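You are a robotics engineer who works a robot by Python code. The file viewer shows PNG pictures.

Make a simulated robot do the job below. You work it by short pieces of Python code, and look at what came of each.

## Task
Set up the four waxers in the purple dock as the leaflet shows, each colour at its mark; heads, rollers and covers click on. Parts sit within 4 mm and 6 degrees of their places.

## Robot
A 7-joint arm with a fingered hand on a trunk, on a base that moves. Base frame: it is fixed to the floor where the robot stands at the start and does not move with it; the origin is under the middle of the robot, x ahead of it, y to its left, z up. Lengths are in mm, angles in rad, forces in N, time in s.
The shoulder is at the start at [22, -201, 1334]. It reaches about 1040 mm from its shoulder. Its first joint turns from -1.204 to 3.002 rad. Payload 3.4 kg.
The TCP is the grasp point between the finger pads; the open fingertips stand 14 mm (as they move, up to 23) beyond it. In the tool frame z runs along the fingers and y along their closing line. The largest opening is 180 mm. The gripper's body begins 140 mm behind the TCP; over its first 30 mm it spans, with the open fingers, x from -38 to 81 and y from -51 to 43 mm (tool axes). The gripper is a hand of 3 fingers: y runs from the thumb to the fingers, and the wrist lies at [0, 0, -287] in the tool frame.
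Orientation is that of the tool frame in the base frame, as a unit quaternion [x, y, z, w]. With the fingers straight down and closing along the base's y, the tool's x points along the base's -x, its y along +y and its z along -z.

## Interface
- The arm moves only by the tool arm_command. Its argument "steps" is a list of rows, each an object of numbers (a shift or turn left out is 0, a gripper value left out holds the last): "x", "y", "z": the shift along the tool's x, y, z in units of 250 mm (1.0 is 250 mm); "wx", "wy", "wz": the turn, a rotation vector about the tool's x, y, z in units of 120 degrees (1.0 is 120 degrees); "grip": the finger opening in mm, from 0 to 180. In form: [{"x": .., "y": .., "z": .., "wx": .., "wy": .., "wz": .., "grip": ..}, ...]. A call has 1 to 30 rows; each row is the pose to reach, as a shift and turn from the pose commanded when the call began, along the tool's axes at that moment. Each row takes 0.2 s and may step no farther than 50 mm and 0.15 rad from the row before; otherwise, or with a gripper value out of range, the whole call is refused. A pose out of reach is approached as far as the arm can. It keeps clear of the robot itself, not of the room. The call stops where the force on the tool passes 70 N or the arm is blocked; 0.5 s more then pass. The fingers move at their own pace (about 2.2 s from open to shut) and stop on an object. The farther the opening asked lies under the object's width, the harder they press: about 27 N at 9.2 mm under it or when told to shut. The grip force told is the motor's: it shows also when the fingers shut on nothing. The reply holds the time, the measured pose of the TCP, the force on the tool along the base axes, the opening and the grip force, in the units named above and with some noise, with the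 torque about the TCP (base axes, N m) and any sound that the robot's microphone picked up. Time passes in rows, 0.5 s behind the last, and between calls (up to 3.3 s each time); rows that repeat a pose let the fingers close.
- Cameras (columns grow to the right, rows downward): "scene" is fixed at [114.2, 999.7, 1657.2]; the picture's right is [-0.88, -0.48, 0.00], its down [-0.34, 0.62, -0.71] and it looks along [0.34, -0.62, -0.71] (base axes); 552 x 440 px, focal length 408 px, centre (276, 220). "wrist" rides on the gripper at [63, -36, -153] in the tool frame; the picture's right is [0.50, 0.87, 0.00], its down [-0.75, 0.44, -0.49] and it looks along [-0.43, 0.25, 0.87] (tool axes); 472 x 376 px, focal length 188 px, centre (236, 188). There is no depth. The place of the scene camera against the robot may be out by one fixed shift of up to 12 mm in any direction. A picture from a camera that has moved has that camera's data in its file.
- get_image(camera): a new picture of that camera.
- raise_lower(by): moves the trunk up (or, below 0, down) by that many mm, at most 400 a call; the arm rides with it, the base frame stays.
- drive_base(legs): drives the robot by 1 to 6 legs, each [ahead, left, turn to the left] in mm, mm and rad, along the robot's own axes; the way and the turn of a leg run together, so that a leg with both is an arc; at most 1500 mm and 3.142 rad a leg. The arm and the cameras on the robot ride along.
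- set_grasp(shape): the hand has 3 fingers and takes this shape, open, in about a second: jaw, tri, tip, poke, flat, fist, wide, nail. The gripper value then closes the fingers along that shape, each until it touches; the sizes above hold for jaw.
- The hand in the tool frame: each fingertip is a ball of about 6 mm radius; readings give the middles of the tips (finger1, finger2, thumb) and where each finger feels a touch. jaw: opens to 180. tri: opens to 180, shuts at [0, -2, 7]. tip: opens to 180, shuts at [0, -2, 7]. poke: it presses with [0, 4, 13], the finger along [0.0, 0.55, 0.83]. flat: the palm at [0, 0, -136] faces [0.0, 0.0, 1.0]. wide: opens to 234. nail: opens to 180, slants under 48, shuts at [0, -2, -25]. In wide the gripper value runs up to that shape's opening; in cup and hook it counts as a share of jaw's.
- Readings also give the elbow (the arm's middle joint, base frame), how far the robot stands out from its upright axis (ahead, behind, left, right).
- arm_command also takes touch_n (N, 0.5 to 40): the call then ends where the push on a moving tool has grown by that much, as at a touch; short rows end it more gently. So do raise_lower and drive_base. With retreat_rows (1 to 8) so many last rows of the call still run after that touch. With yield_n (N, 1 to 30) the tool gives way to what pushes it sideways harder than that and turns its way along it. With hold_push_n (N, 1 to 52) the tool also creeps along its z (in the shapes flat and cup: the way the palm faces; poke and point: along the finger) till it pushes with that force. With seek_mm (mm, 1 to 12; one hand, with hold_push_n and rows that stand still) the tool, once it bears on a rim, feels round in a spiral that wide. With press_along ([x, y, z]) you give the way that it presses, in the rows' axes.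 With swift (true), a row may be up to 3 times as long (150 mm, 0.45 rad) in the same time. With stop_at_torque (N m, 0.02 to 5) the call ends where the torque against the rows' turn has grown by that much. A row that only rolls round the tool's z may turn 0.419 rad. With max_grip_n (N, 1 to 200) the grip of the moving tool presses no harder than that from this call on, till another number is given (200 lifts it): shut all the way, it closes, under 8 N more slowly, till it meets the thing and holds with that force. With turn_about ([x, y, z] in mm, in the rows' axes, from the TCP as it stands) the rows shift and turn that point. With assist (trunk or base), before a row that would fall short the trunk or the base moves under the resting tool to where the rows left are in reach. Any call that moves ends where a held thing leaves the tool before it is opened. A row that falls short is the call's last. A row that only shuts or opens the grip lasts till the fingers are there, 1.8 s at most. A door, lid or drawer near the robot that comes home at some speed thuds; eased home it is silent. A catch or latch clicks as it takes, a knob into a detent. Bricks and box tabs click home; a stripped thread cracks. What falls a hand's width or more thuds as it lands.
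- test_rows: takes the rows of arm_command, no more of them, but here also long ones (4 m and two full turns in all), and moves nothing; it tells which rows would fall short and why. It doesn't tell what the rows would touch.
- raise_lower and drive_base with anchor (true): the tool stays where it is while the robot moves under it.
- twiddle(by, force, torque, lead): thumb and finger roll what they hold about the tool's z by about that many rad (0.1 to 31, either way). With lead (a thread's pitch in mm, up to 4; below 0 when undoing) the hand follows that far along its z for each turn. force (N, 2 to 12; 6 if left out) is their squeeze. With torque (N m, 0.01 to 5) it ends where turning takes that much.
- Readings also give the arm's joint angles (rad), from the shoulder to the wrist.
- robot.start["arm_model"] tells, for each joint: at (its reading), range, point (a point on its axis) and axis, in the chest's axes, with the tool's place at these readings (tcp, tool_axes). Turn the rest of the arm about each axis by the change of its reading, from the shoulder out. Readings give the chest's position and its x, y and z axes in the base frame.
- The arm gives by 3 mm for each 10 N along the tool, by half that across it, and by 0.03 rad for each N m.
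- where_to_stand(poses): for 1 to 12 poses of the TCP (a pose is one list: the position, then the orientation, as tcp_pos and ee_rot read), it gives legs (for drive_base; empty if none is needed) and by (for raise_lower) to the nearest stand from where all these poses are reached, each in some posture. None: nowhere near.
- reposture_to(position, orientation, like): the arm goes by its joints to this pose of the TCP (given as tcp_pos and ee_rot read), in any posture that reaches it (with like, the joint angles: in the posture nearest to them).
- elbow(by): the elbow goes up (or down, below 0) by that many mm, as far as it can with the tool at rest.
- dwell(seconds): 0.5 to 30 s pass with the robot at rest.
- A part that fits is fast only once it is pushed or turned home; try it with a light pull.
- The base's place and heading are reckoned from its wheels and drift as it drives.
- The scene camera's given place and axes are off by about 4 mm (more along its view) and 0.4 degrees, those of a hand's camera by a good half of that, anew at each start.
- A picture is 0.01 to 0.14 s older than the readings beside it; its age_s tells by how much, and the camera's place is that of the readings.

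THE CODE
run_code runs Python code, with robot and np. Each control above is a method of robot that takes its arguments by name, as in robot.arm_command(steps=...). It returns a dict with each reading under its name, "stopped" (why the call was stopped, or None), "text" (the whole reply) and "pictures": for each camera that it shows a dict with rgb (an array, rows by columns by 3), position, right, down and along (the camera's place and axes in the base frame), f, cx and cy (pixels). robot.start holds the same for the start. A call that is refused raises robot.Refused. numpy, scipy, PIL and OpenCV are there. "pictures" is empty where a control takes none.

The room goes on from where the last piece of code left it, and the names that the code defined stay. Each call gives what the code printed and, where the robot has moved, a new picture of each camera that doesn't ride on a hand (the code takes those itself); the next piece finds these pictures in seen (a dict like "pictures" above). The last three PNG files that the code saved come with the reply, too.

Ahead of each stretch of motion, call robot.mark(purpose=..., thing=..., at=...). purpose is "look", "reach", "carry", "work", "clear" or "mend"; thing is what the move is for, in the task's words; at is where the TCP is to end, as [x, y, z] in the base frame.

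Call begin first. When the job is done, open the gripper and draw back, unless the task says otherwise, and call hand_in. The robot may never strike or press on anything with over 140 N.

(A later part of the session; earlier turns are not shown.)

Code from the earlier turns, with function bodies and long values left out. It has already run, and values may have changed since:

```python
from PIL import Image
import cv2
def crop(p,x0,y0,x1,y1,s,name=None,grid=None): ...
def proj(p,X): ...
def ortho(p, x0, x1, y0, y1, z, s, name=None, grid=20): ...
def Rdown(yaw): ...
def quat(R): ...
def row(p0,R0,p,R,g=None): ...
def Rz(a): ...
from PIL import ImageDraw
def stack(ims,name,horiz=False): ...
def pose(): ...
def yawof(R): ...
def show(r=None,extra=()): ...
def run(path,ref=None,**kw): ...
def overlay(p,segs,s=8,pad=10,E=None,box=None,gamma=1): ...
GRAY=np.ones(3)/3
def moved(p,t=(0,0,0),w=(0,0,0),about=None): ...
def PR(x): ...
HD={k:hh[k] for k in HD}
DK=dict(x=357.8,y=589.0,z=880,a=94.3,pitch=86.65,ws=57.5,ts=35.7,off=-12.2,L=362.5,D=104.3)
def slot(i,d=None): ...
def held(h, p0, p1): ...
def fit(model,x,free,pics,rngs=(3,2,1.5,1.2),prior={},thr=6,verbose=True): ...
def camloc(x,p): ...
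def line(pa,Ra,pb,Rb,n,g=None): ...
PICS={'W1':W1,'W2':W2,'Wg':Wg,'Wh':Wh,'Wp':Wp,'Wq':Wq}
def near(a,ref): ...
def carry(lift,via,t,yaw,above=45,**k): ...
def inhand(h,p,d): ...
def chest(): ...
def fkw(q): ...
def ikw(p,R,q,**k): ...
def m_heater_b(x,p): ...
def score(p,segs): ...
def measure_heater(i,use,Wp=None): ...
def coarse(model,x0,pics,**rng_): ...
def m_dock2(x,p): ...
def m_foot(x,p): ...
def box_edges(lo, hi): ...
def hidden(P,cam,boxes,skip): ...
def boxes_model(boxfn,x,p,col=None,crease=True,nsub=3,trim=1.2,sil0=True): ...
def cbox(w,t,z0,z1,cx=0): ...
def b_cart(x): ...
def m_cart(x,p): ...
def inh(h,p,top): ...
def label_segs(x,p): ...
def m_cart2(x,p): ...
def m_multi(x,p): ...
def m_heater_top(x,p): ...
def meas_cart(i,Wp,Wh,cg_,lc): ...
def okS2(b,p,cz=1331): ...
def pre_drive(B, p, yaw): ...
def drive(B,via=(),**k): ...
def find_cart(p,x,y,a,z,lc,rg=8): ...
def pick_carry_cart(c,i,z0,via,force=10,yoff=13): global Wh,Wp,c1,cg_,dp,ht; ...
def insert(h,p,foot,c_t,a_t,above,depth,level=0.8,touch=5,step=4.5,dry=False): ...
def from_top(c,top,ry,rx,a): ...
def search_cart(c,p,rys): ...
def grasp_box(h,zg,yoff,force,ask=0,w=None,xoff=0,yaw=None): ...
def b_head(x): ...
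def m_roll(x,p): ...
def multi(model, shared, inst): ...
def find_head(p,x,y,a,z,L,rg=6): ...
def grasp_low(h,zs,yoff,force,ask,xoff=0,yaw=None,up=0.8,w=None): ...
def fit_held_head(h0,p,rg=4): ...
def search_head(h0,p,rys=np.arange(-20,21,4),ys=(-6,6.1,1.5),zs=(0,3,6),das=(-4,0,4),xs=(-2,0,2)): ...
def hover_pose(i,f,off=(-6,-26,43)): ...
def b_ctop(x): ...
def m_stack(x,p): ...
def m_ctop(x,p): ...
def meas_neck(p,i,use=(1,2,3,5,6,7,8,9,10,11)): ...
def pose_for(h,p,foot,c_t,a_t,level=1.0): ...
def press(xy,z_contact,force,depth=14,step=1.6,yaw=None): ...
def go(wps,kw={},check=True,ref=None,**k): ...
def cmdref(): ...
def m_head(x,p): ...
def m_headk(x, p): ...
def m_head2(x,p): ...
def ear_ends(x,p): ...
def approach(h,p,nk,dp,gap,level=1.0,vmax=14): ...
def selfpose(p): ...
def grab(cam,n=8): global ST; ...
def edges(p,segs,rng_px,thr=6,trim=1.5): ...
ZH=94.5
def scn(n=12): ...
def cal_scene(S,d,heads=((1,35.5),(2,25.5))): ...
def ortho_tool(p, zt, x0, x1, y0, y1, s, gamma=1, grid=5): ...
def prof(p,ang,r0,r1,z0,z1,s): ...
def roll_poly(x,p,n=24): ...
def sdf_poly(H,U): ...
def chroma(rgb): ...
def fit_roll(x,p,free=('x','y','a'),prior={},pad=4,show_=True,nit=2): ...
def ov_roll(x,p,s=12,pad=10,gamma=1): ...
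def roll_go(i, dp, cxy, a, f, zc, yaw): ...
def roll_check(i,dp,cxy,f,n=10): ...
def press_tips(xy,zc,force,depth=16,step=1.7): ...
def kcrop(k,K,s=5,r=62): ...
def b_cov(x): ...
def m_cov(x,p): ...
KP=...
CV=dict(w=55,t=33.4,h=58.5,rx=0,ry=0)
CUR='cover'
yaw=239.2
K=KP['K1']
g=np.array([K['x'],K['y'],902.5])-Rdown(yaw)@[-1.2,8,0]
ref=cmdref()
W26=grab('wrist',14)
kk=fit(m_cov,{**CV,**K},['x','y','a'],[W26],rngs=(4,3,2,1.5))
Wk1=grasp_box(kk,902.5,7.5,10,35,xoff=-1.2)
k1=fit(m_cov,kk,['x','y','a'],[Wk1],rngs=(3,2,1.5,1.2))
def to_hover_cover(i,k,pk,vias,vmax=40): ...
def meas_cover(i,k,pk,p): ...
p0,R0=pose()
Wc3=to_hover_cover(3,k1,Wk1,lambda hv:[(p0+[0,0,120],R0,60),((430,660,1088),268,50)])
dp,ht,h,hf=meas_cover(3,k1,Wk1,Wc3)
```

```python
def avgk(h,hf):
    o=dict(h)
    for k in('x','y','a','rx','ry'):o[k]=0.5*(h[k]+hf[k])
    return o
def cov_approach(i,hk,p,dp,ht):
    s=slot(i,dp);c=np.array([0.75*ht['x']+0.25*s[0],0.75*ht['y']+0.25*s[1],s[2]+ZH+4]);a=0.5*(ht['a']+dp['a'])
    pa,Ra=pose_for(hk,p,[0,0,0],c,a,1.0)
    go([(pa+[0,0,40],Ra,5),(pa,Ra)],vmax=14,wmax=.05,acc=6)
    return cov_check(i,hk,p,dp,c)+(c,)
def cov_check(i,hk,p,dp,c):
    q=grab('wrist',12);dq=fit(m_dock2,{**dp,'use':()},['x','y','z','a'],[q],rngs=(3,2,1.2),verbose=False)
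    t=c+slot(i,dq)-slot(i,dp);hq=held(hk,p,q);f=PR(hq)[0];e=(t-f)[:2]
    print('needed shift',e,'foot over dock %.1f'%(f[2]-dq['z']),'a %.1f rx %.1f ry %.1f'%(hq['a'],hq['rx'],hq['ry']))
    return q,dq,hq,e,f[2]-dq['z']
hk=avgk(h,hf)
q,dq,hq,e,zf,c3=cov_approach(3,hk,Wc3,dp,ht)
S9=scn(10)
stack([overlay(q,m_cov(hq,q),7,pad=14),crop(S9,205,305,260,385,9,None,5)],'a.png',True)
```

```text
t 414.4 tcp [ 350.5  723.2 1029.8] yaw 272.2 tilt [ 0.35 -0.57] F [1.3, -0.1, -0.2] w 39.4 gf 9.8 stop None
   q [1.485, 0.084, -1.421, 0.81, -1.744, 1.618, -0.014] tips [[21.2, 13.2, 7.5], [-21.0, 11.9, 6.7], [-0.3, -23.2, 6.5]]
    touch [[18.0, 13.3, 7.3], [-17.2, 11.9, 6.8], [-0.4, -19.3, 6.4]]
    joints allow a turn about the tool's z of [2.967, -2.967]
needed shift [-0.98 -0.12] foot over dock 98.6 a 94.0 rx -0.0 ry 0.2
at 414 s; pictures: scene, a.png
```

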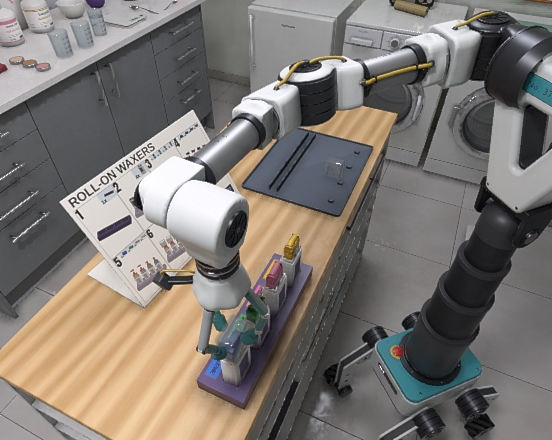

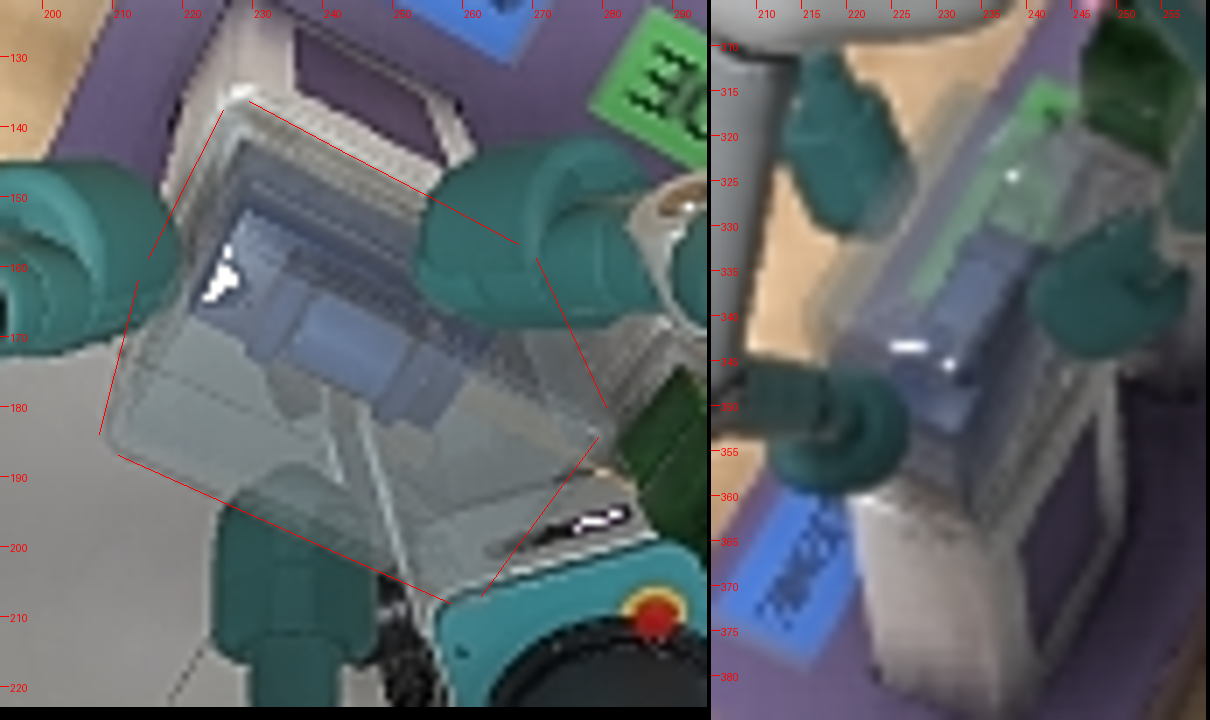

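```python
def cov_lower(e,zf,to=84,touch=3):
    p0,R0=pose();pa=p0+[e[0],e[1],-1.5]
    r=run(line(p0,R0,pa,R0,1)+line(pa,R0,pa-[0,0,zf-1.5-to],R0,7),touch_n=touch);show(r);return r
r=cov_lower([-0.5,0.2],zf)
q2,dq2,hq2,e2,zf2=cov_check(3,hk,Wc3,dp,c3)
S9=scn(10)
stack([overlay(q2,m_cov(hq2,q2),7,pad=14),crop(S9,205,305,260,385,9,None,5)],'a.png',True)
```

```text
t 416.2 tcp [ 349.6  722.1 1023.1] yaw 272.2 tilt [ 0.24 -0.57] F [1.0, 0.2, 1.1] w 39.8 gf 9.6 stop stopped in row 7: the force on the tool changed by as much as was asked; the commanded pose now lies on the row's line, as far along as the tool got
   q [1.475, 0.082, -1.426, 0.808, -1.745, 1.609, -0.014] tips [[21.7, 11.8, 7.1], [-20.7, 12.2, 5.6], [-0.3, -23.2, 6.5]]
    touch [[18.1, 12.7, 7.0], [-17.6, 12.3, 6.7], [0.3, -18.6, 6.0]]
    joints allow a turn about the tool's z of [2.967, -2.967]
    stopped in row 7 the force on the tool changed by as much as was asked; the commanded pose now lies on the row's line, as far along as the tool got
needed shift [-0.67  0.07] foot over dock 90.8 a 94.1 rx -0.1 ry 0.2
at 416 s; pictures: scene, a.png
```

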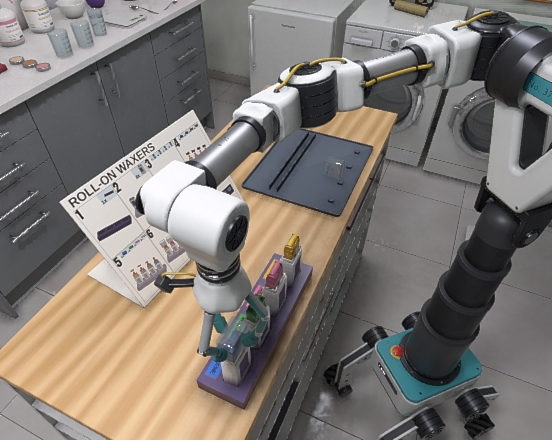

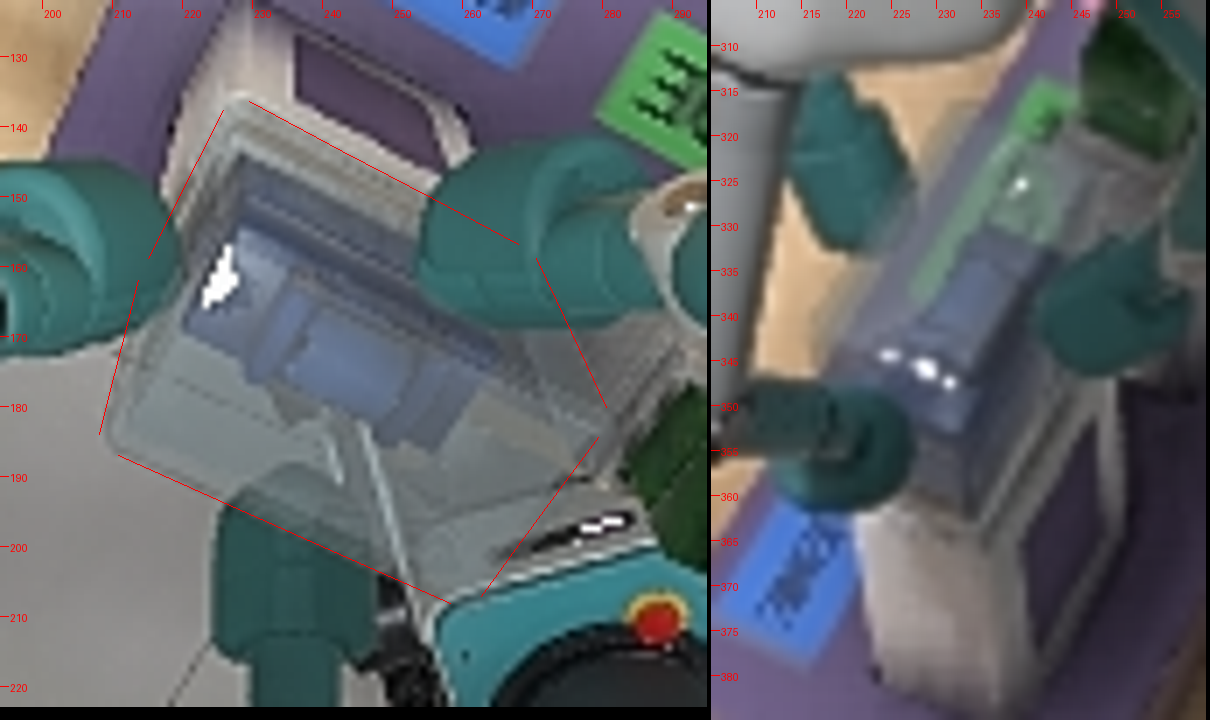

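```python
robot.mark(purpose='work',thing=CUR,at=[349.,722.,1018.])
p0,R0=pose()
r=run(line(p0,R0,p0+[-0.3,0,-15],R0,9),max_grip_n=15,touch_n=15);show(r)
q3,dq3,hq3,e3,zf3=cov_check(3,hk,Wc3,dp,c3)
S9=scn(10)
stack([overlay(q3,m_cov(hq3,q3),7,pad=14),crop(S9,205,305,260,385,9,None,5)],'a.png',True)
```

```text
t 418.3 tcp [ 351.7  724.6 1022.4] yaw 272.1 tilt [ 0.35 -0.45] F [-0.3, -1.1, 3.8] w 39.5 gf 14.9 stop stopped in row 8: the force on the tool changed by as much as was asked; the commanded pose now lies on the row's line, as far along as the tool got
   q [1.475, 0.073, -1.428, 0.792, -1.747, 1.606, -0.021] tips [[22.1, 13.6, 6.2], [-19.9, 12.9, 5.1], [-0.2, -22.4, 6.3]]
    touch [[18.4, 12.9, 5.9], [-17.5, 13.3, 6.0], [-0.5, -17.9, 6.2]]
    joints allow a turn about the tool's z of [2.967, -2.967]
    stopped in row 8 the force on the tool changed by as much as was asked; the commanded pose now lies on the row's line, as far along as the tool got
needed shift [-0.37 -1.51] foot over dock 90.4 a 93.9 rx -0.0 ry 0.2
at 418 s; pictures: scene, a.png
```

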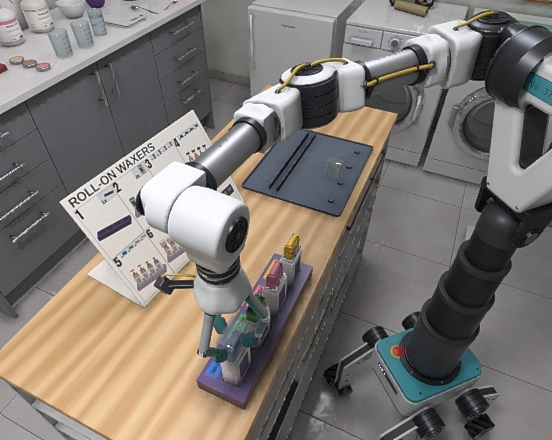

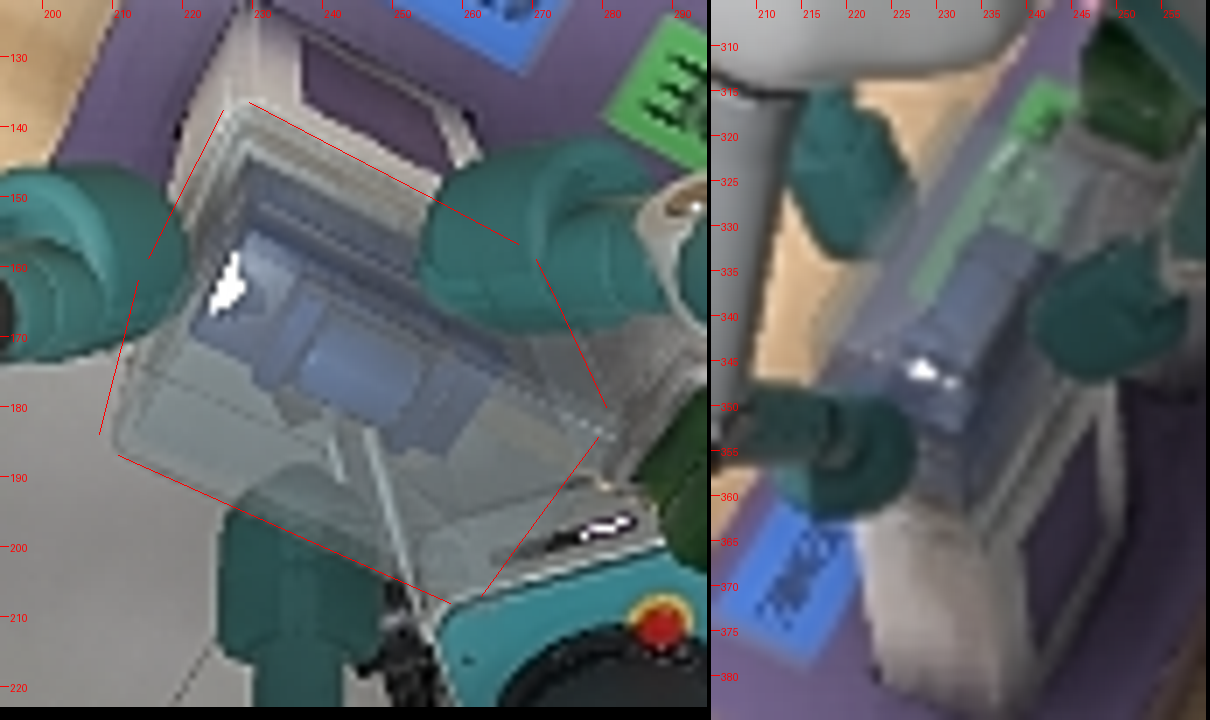

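```python
S10=scn(40);q4=grab('wrist',30)
def enh(p,lo,hi):
    q=dict(p);q['rgb']=(p['rgb']-lo)/(hi-lo)*255;return q
stack([crop(enh(S10,40,190),215,338,255,378,20,None,5),crop(enh(q4,70,220),212,128,262,178,16,None,5)],'a.png',True)
d4=fit(m_dock2,{**dp,'use':()},['x','y','z','a'],[q4],rngs=(3,2,1.2));s=slot(3,d4);print(s,q4['tcp'])
k4=fit(m_cov,held(hk,Wc3,q4),['x','y','a','rx','ry'],[q4],rngs=(2.5,1.5,1.2,1),prior={'rx':1.5,'ry':1.5},thr=3)
stack([ortho(enh(q4,70,220),s[0]-5,s[0]+30,s[1]-10,s[1]+40,s[2]+88,16,grid=5),overlay(q4,m_cov(k4,q4),7,E=k4['_E'][0])],'b.png',True)
```

```text
{'x': 358.69, 'y': 585.09, 'z': 882.03, 'a': 94.23} n [583] med res 0.12
[349.11 714.71 882.03] [ 350.82  725.18 1022.59]
{'x': 350.26, 'y': 716.03, 'a': 94.37, 'rx': 0.14, 'ry': -0.96} n [65] med res 0.17
at 418 s; pictures: a.png, b.png
```

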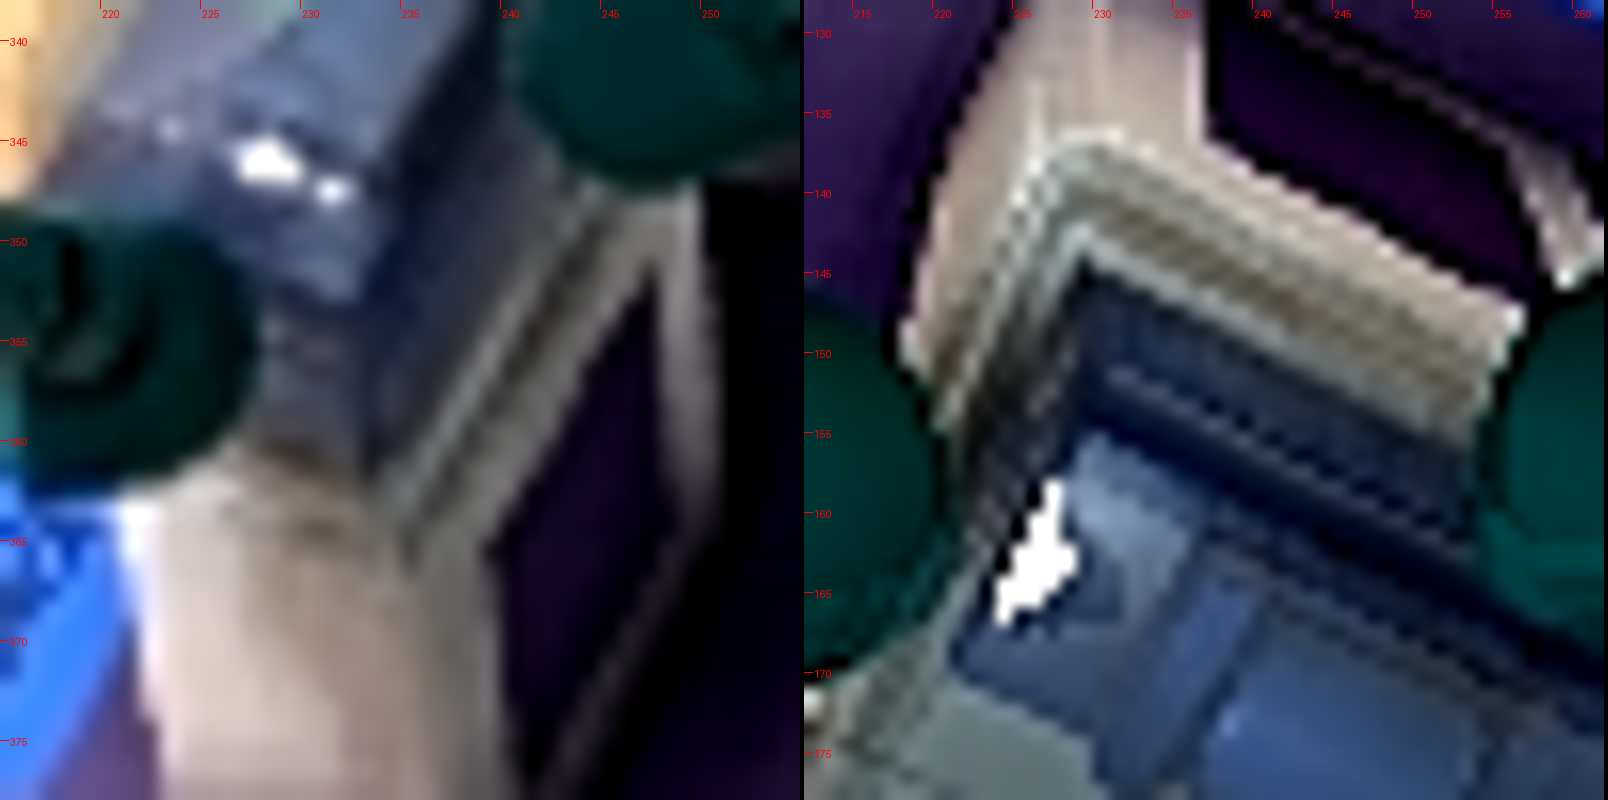

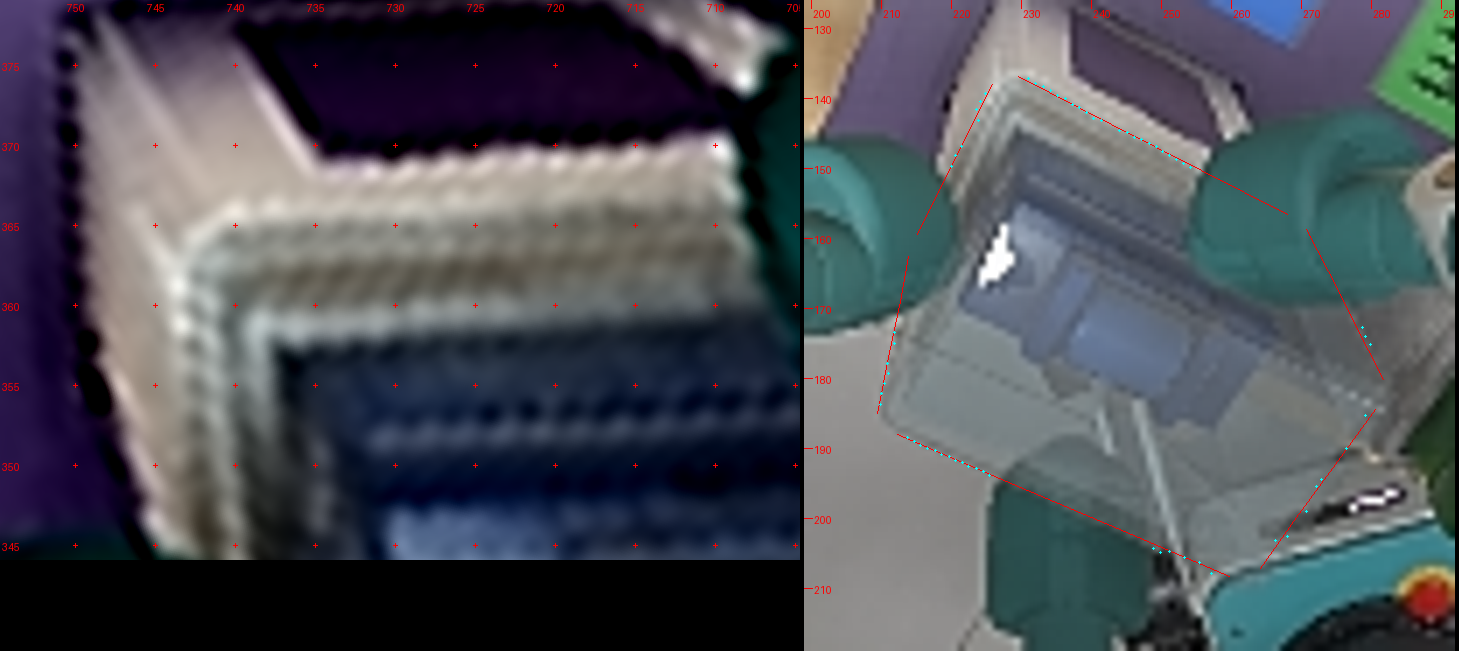

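```python
ref=cmdref();p0,R0=ref
r=run(line(p0,R0,p0+[-0.5,-1.5,-25],R0,11),ref=ref,max_grip_n=20,touch_n=23);show(r)
q3,dq3,hq3,e3,zf3=cov_check(3,hk,Wc3,dp,c3)
S11=scn(30)
stack([overlay(q3,m_cov(hq3,q3),7,pad=14),crop(enh(S11,40,190),215,338,255,378,18,None,5)],'a.png',True)
```

```text
t 420.6 tcp [ 350.5  724.8 1020.9] yaw 271.9 tilt [0.34 0.01] F [1.1, -0.2, 5.9] w 41.3 gf 19.5 stop stopped in row 9: the force on the tool changed by as much as was asked; the commanded pose now lies on the row's line, as far along as the tool got
   q [1.471, 0.082, -1.428, 0.806, -1.749, 1.593, -0.012] tips [[21.3, 11.4, 6.0], [-20.2, 11.4, 5.6], [-0.1, -21.0, 3.6]]
    touch [[18.0, 11.1, 5.4], [-16.7, 12.2, 4.7], [0.5, -17.9, 3.4]]
    joints allow a turn about the tool's z of [2.967, -2.967]
    stopped in row 9 the force on the tool changed by as much as was asked; the commanded pose now lies on the row's line, as far along as the tool got
needed shift [ 0.2  -2.59] foot over dock 87.6 a 93.9 rx -0.2 ry -0.4
at 421 s; pictures: scene, a.png
```

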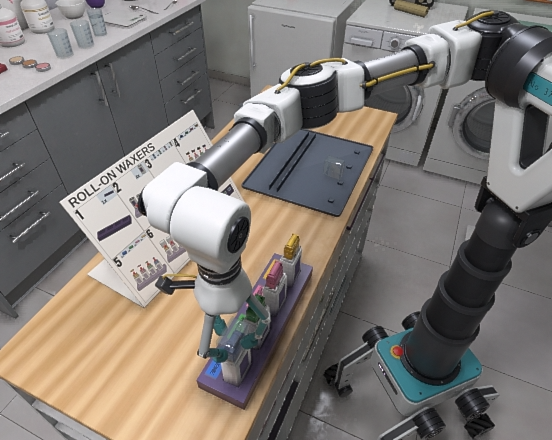

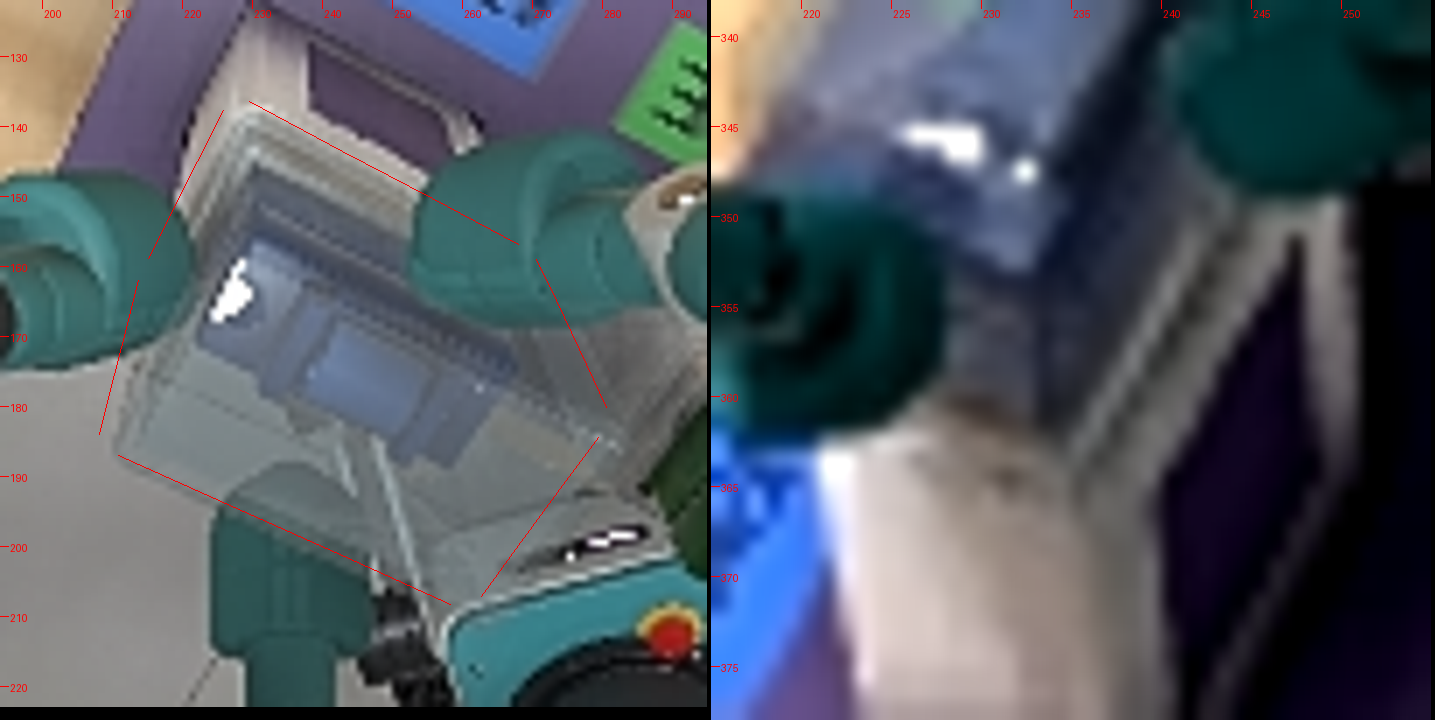

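```python
stack([crop(W26,0,200,472,376,3,None,20),crop(Wk1,0,200,472,376,3,None,20)],'a.png')
def sideview(p,d,xoff,u0,u1,z0,z1,s,grid=10,gamma=1):
    # plane parallel to the dock's long axis, xoff in front (+x side) of the slots' line
    H=int((z1-z0)*s);Wd=int((u1-u0)*s);us=u1-(np.arange(Wd)+.5)/s;zs=z1-(np.arange(H)+.5)/s
    R=Rz(d['a']);X=np.stack(np.broadcast_arrays(us[None,:],-xoff,zs[:,None]),-1).reshape(-1,3)@R.T+[d['x'],d['y'],d['z']]
    uv=proj(p,X).reshape(H,Wd,2).astype(np.float32)-0.5
    im=cv2.remap((255*(np.clip(p['rgb'],0,255)/255)**gamma).astype(np.float32),uv[...,0],uv[...,1],cv2.INTER_CUBIC)
    c=Image.fromarray(np.clip(im,0,255).astype(np.uint8));dr=ImageDraw.Draw(c)
    for z in np.arange(np.ceil(z0/grid)*grid,z1,grid):
        dr.text((2,(z1-z)*s-5),'%d'%z,fill=(255,0,0))
        for u in np.arange(np.ceil(u0/grid)*grid,u1,grid):
            a,b=(u1-u)*s,(z1-z)*s;dr.line([(a-2,b),(a+2,b)],fill=(255,0,0));dr.line([(a,b-2),(a,b+2)],fill=(255,0,0))
    for u in np.arange(np.ceil(u0/grid)*grid,u1,grid): dr.text(((u1-u)*s-8,2),'%d'%u,fill=(255,0,0))
    return c
dW=fit(m_dock2,{**DK,'use':()},['x','y','z','a'],[W26],rngs=(4,3,2,1.2))
sideview(W26,dW,16.7,-170,90,50,150,6,gamma=1.5).save('b.png')
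```

```text
{'x': 357.81, 'y': 586.57, 'z': 884.55, 'a': 94.29} n [313] med res 0.10
at 421 s; pictures: a.png, b.png
```

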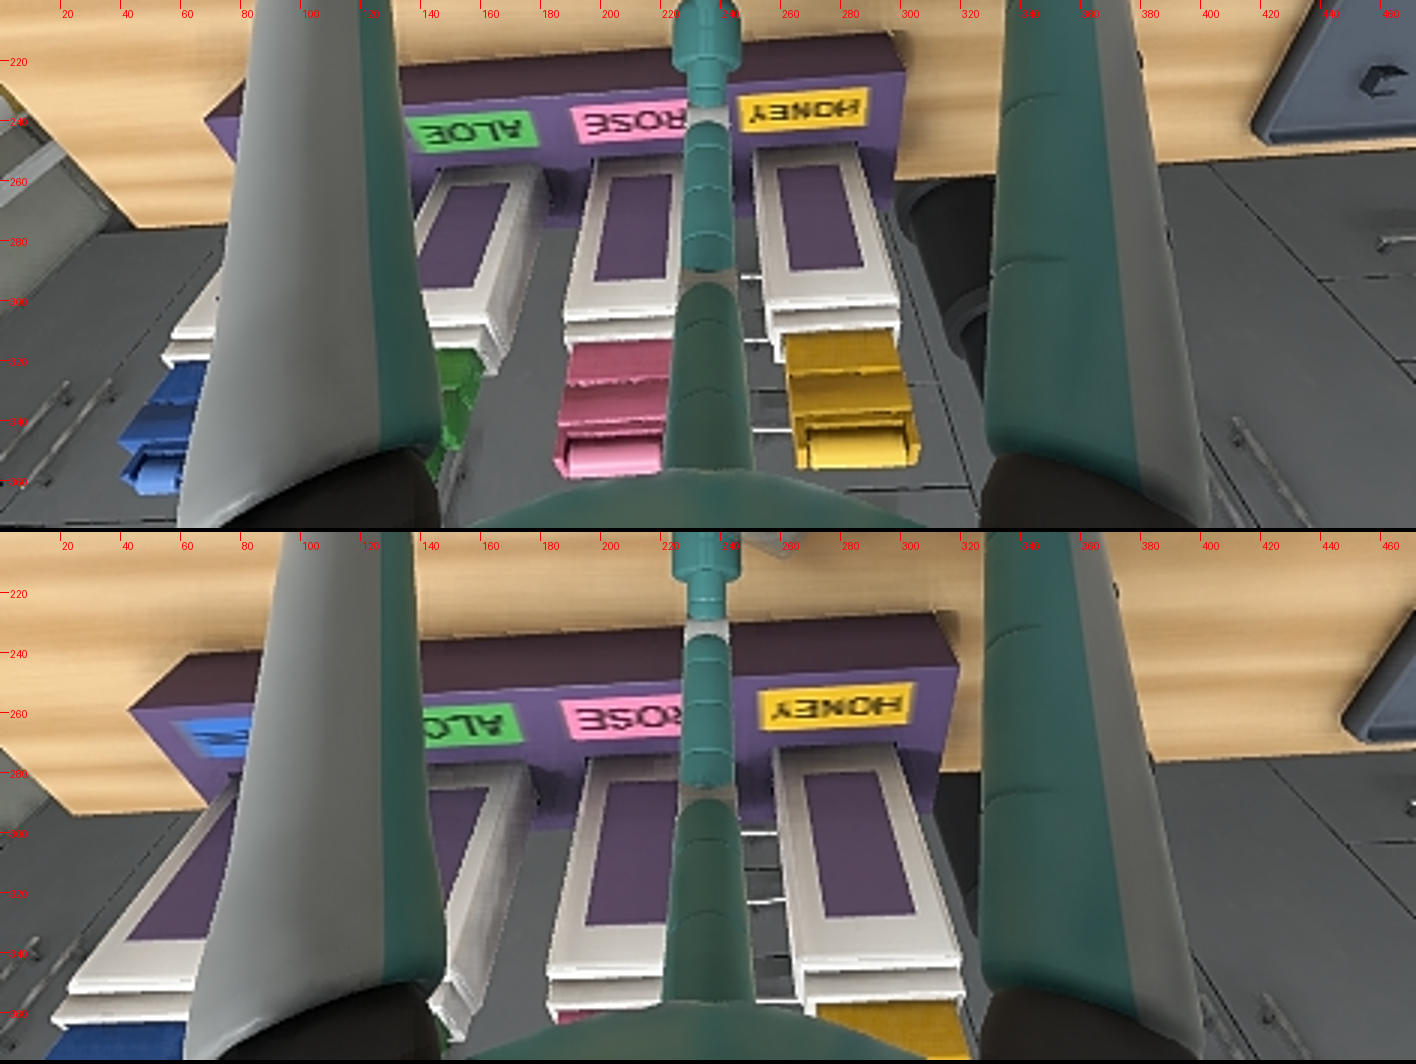

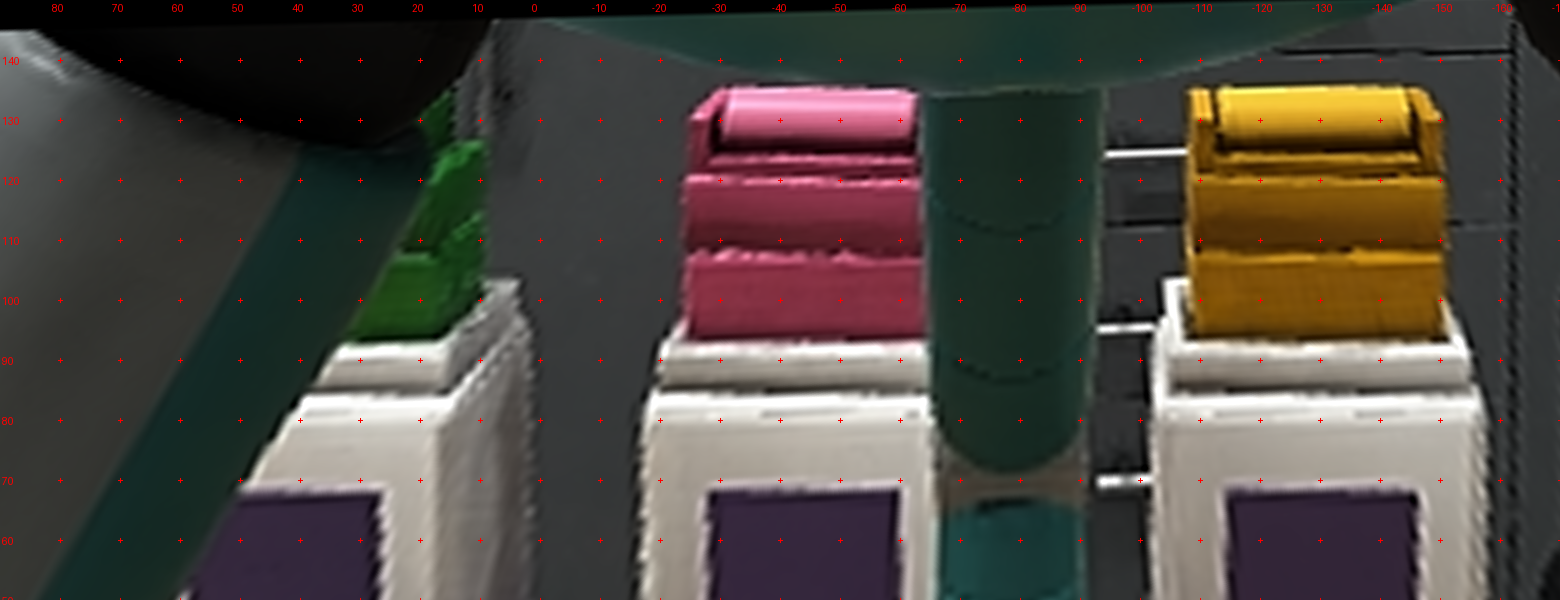

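```python
S12=scn(60)
def b_heat(x): return [cbox(55.4,33.3,0,87.5)]
def m_hside(x,p):
    c,R=PR(x);o=[];sy=np.sign(camloc(x,p)[1]);T=lambda *v:c+R@np.array(v,float);y=sy*16.7
    w=HD['wp']/2;z1=94.5+HD['p1'];z0=94.5+HD['p0']
    P=[T(-w,y,z0),T(w,y,z0),T(w,y,z1),T(-w,y,z1)]
    o=[(P[i],P[(i+1)%4],(T(0,y,(z0+z1)/2),-np.array(GRAY))) for i in range(4)]
    o+=[(T(27.7,-y,5),T(27.7,-y,75)),(T(-27.7,y,5),T(-27.7,y,75))]
    return o
s=slot(3,dq3);x0=dict(x=s[0]+.7,y=s[1],z=s[2],a=94.2)
xs=fit(m_hside,x0,['x','y'],[S12],rngs=(3,2,1.5,1.2))
Sx=moved(S12,[x0['x']-xs['x'],x0['y']-xs['y'],0])
ims=[]
for zf_ in(87.5,94.5):
    k={**CV,'x':x0['x'],'y':x0['y'],'z':s[2]+zf_,'a':94.2}
    ims.append(overlay(enh(Sx,30,200),boxes_model(b_cov,k,Sx,crease=True,nsub=1,trim=3)+m_hside(x0,Sx),9,box=(205,305,260,390)))
ims.append(crop(enh(Sx,30,200),205,305,260,390,9))
stack(ims,'a.png',True)
```

```text
{'x': 345.57, 'y': 721.33} n [67] med res 0.18
at 421 s; pictures: a.png
```

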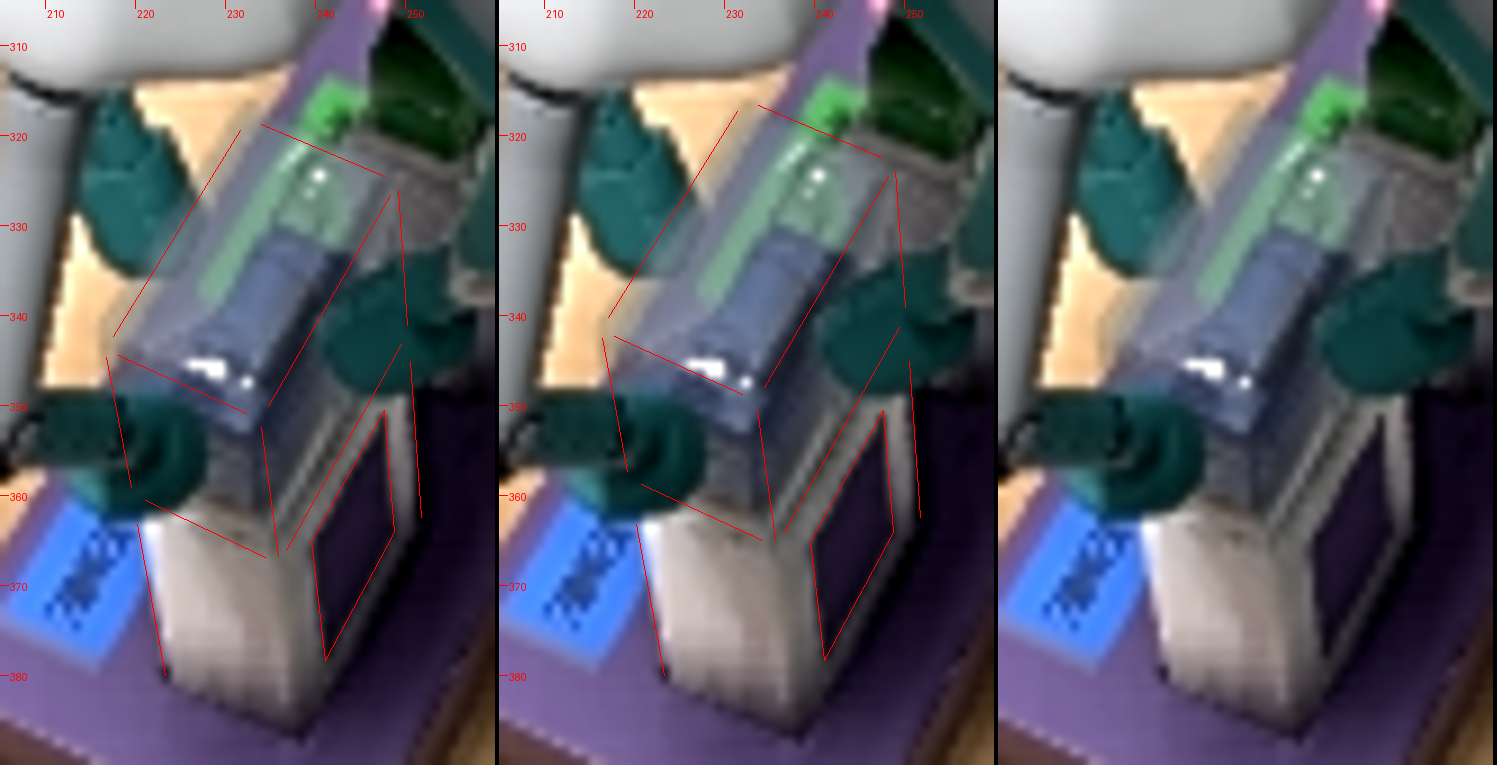

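```python
robot.mark(purpose='mend',thing=CUR,at=[348.5,722.,1018.])
ref=cmdref();p0,R0=pose()
pa=p0+[-1.0,-1.2,5.0]
r=run([(p0+[0,0,2],R0,None),(p0+[-.3,-.4,4.5],R0,None),(pa,R0,None)],ref=ref,max_grip_n=11);show(r)
def rim_view(i,dp,name='a.png',n=24,lo=70,hi=220):
    q=grab('wrist',n);dq=fit(m_dock2,{**dp,'use':()},['x','y','z','a'],[q],rngs=(3,2,1.2),verbose=False);s=slot(i,dq)
    # rectified on the collar's top, in the dock's axes: up = +x side, left = +y end
    R=Rz(dq['a']);S=18;us=38-(np.arange(60*S)+.5)/S;vs=26-(np.arange(40*S)+.5)/S
    X=np.stack(np.broadcast_arrays(us[None,:],-vs[:,None],ZH),-1).reshape(-1,3)@R.T+s
    uv=proj(q,X).reshape(len(vs),len(us),2).astype(np.float32)-0.5
    im=cv2.remap(q['rgb'].astype(np.float32),uv[...,0],uv[...,1],cv2.INTER_CUBIC)
    c=Image.fromarray(np.clip((im-lo)/(hi-lo)*255,0,255).astype(np.uint8));d=ImageDraw.Draw(c)
    for v in range(-10,26,5):
        d.text((2,(26-v)*S-5),'%d'%v,fill=(255,0,0))
        for u in range(-20,38,5):a,b=(38-u)*S,(26-v)*S;d.line([(a-3,b),(a+3,b)],fill=(255,0,0));d.line([(a,b-3),(a,b+3)],fill=(255,0,0))
    for u in range(-20,38,5):d.text(((38-u)*S-6,2),'%d'%u,fill=(255,0,0))
    import matplotlib;matplotlib.use('Agg');import matplotlib.pyplot as plt
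    fig,ax=plt.subplots(2,1,figsize=(6,7.2),dpi=100)
    ax[0].plot(vs,im[:,(us>4)&(us<18)].mean(1));ax[0].set_xlim(22,6);ax[0].grid();ax[0].set_xticks(range(6,23));ax[0].set_title('across (x)')
    ax[1].plot(us,im[(vs>3)&(vs<8.5)].mean(0));ax[1].set_xlim(34,17);ax[1].grid();ax[1].set_xticks(range(17,35));ax[1].set_title('along (y)')
    for a in ax:
        for l,col in zip(a.lines,'rgb'):l.set_color(col)
    fig.tight_layout();fig.canvas.draw();pl=Image.fromarray(np.asarray(fig.canvas.buffer_rgba())[...,:3]);plt.close(fig)
    stack([c,pl],name,True);print('tcp - slot',q['tcp']-s,'yaw',yawof(q['R']),dq['a']);return q,dq
try: q5,d5=rim_view(3,dp)
except Exception as ex: print(ex)
```

```text
t 421.8 tcp [ 350.2  721.9 1025.2] yaw 272.1 tilt [ 0.01 -0.69] F [-1.2, -0.3, -0.6] w 40.6 gf 10.9 stop None
   q [1.477, 0.089, -1.426, 0.82, -1.74, 1.611, -0.007] tips [[21.3, 11.4, 6.0], [-20.4, 11.8, 6.4], [-0.4, -22.2, 4.2]]
    touch [[17.7, 11.3, 5.7], [-16.4, 11.1, 5.7], [-0.5, -18.1, 5.0]]
    joints allow a turn about the tool's z of [2.967, -2.967]
No module named 'matplotlib'
at 422 s; pictures: scene
```

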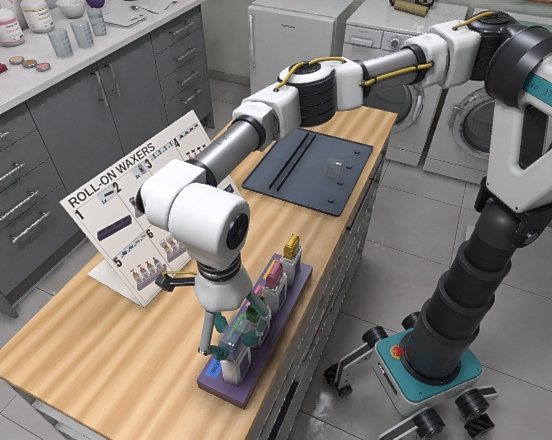

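```python
def plotp(xs,Y,x0,x1,W=560,H=350,title=''):
    im=Image.new('RGB',(W,H),'white');d=ImageDraw.Draw(im);m=(xs>=min(x0,x1))&(xs<=max(x0,x1));lo,hi=Y[m].min()-3,Y[m].max()+3
    fx=lambda x:(x-x0)/(x1-x0)*W
    for t in range(int(min(x0,x1)),int(max(x0,x1))+1):d.line([(fx(t),0),(fx(t),H)],fill=(215,215,215));d.text((fx(t)+1,H-12),str(t),fill='black')
    for j,col in enumerate(('red','green','blue')):d.line([(fx(x),(hi-y)/(hi-lo)*(H-14)) for x,y in zip(xs[m],Y[m,j])],fill=col)
    d.text((W-90,2),title,fill='black');return im
def rim_img(q,dq,i,lo=70,hi=220):
    s=slot(i,dq);R=Rz(dq['a']);S=17;us=38-(np.arange(60*S)+.5)/S;vs=26-(np.arange(41*S)+.5)/S
    X=np.stack(np.broadcast_arrays(us[None,:],-vs[:,None],ZH),-1).reshape(-1,3)@R.T+s
    uv=proj(q,X).reshape(len(vs),len(us),2).astype(np.float32)-0.5
    im=cv2.remap(q['rgb'].astype(np.float32),uv[...,0],uv[...,1],cv2.INTER_CUBIC)
    c=Image.fromarray(np.clip((im-lo)/(hi-lo)*255,0,255).astype(np.uint8));d=ImageDraw.Draw(c)
    for v in range(-10,26,5):
        d.text((2,(26-v)*S-5),'%d'%v,fill=(255,0,0))
        for u in range(-20,38,5):a,b=(38-u)*S,(26-v)*S;d.line([(a-3,b),(a+3,b)],fill=(255,0,0));d.line([(a,b-3),(a,b+3)],fill=(255,0,0))
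    for u in range(-20,38,5):d.text(((38-u)*S-6,2),'%d'%u,fill=(255,0,0))
    pl=stack([plotp(vs,im[:,(us>4)&(us<18)].mean(1),23,6,title='across x'),plotp(us,im[(vs>3)&(vs<8.5)].mean(0),35,17,title='along y')],None)
    return stack([c,pl],None,True)
def rim_view(i,dp,name='a.png',n=24):
    q=grab('wrist',n);dq=fit(m_dock2,{**dp,'use':()},['x','y','z','a'],[q],rngs=(3,2,1.2),verbose=False)
    rim_img(q,dq,i).save(name);print('tcp - slot',q['tcp']-slot(i,dq),'yaw',yawof(q['R']),dq['a']);return q,dq
q5,d5=rim_view(3,dp)
rim_img(Wc3,dp,3).save('b.png')
rim_img(q2,dq2,3).save('c.png')
```

```text
tcp - slot [  0.68   7.42 142.99] yaw 272.0627889297744 94.32179301976689
at 422 s; pictures: a.png, b.png, c.png
```

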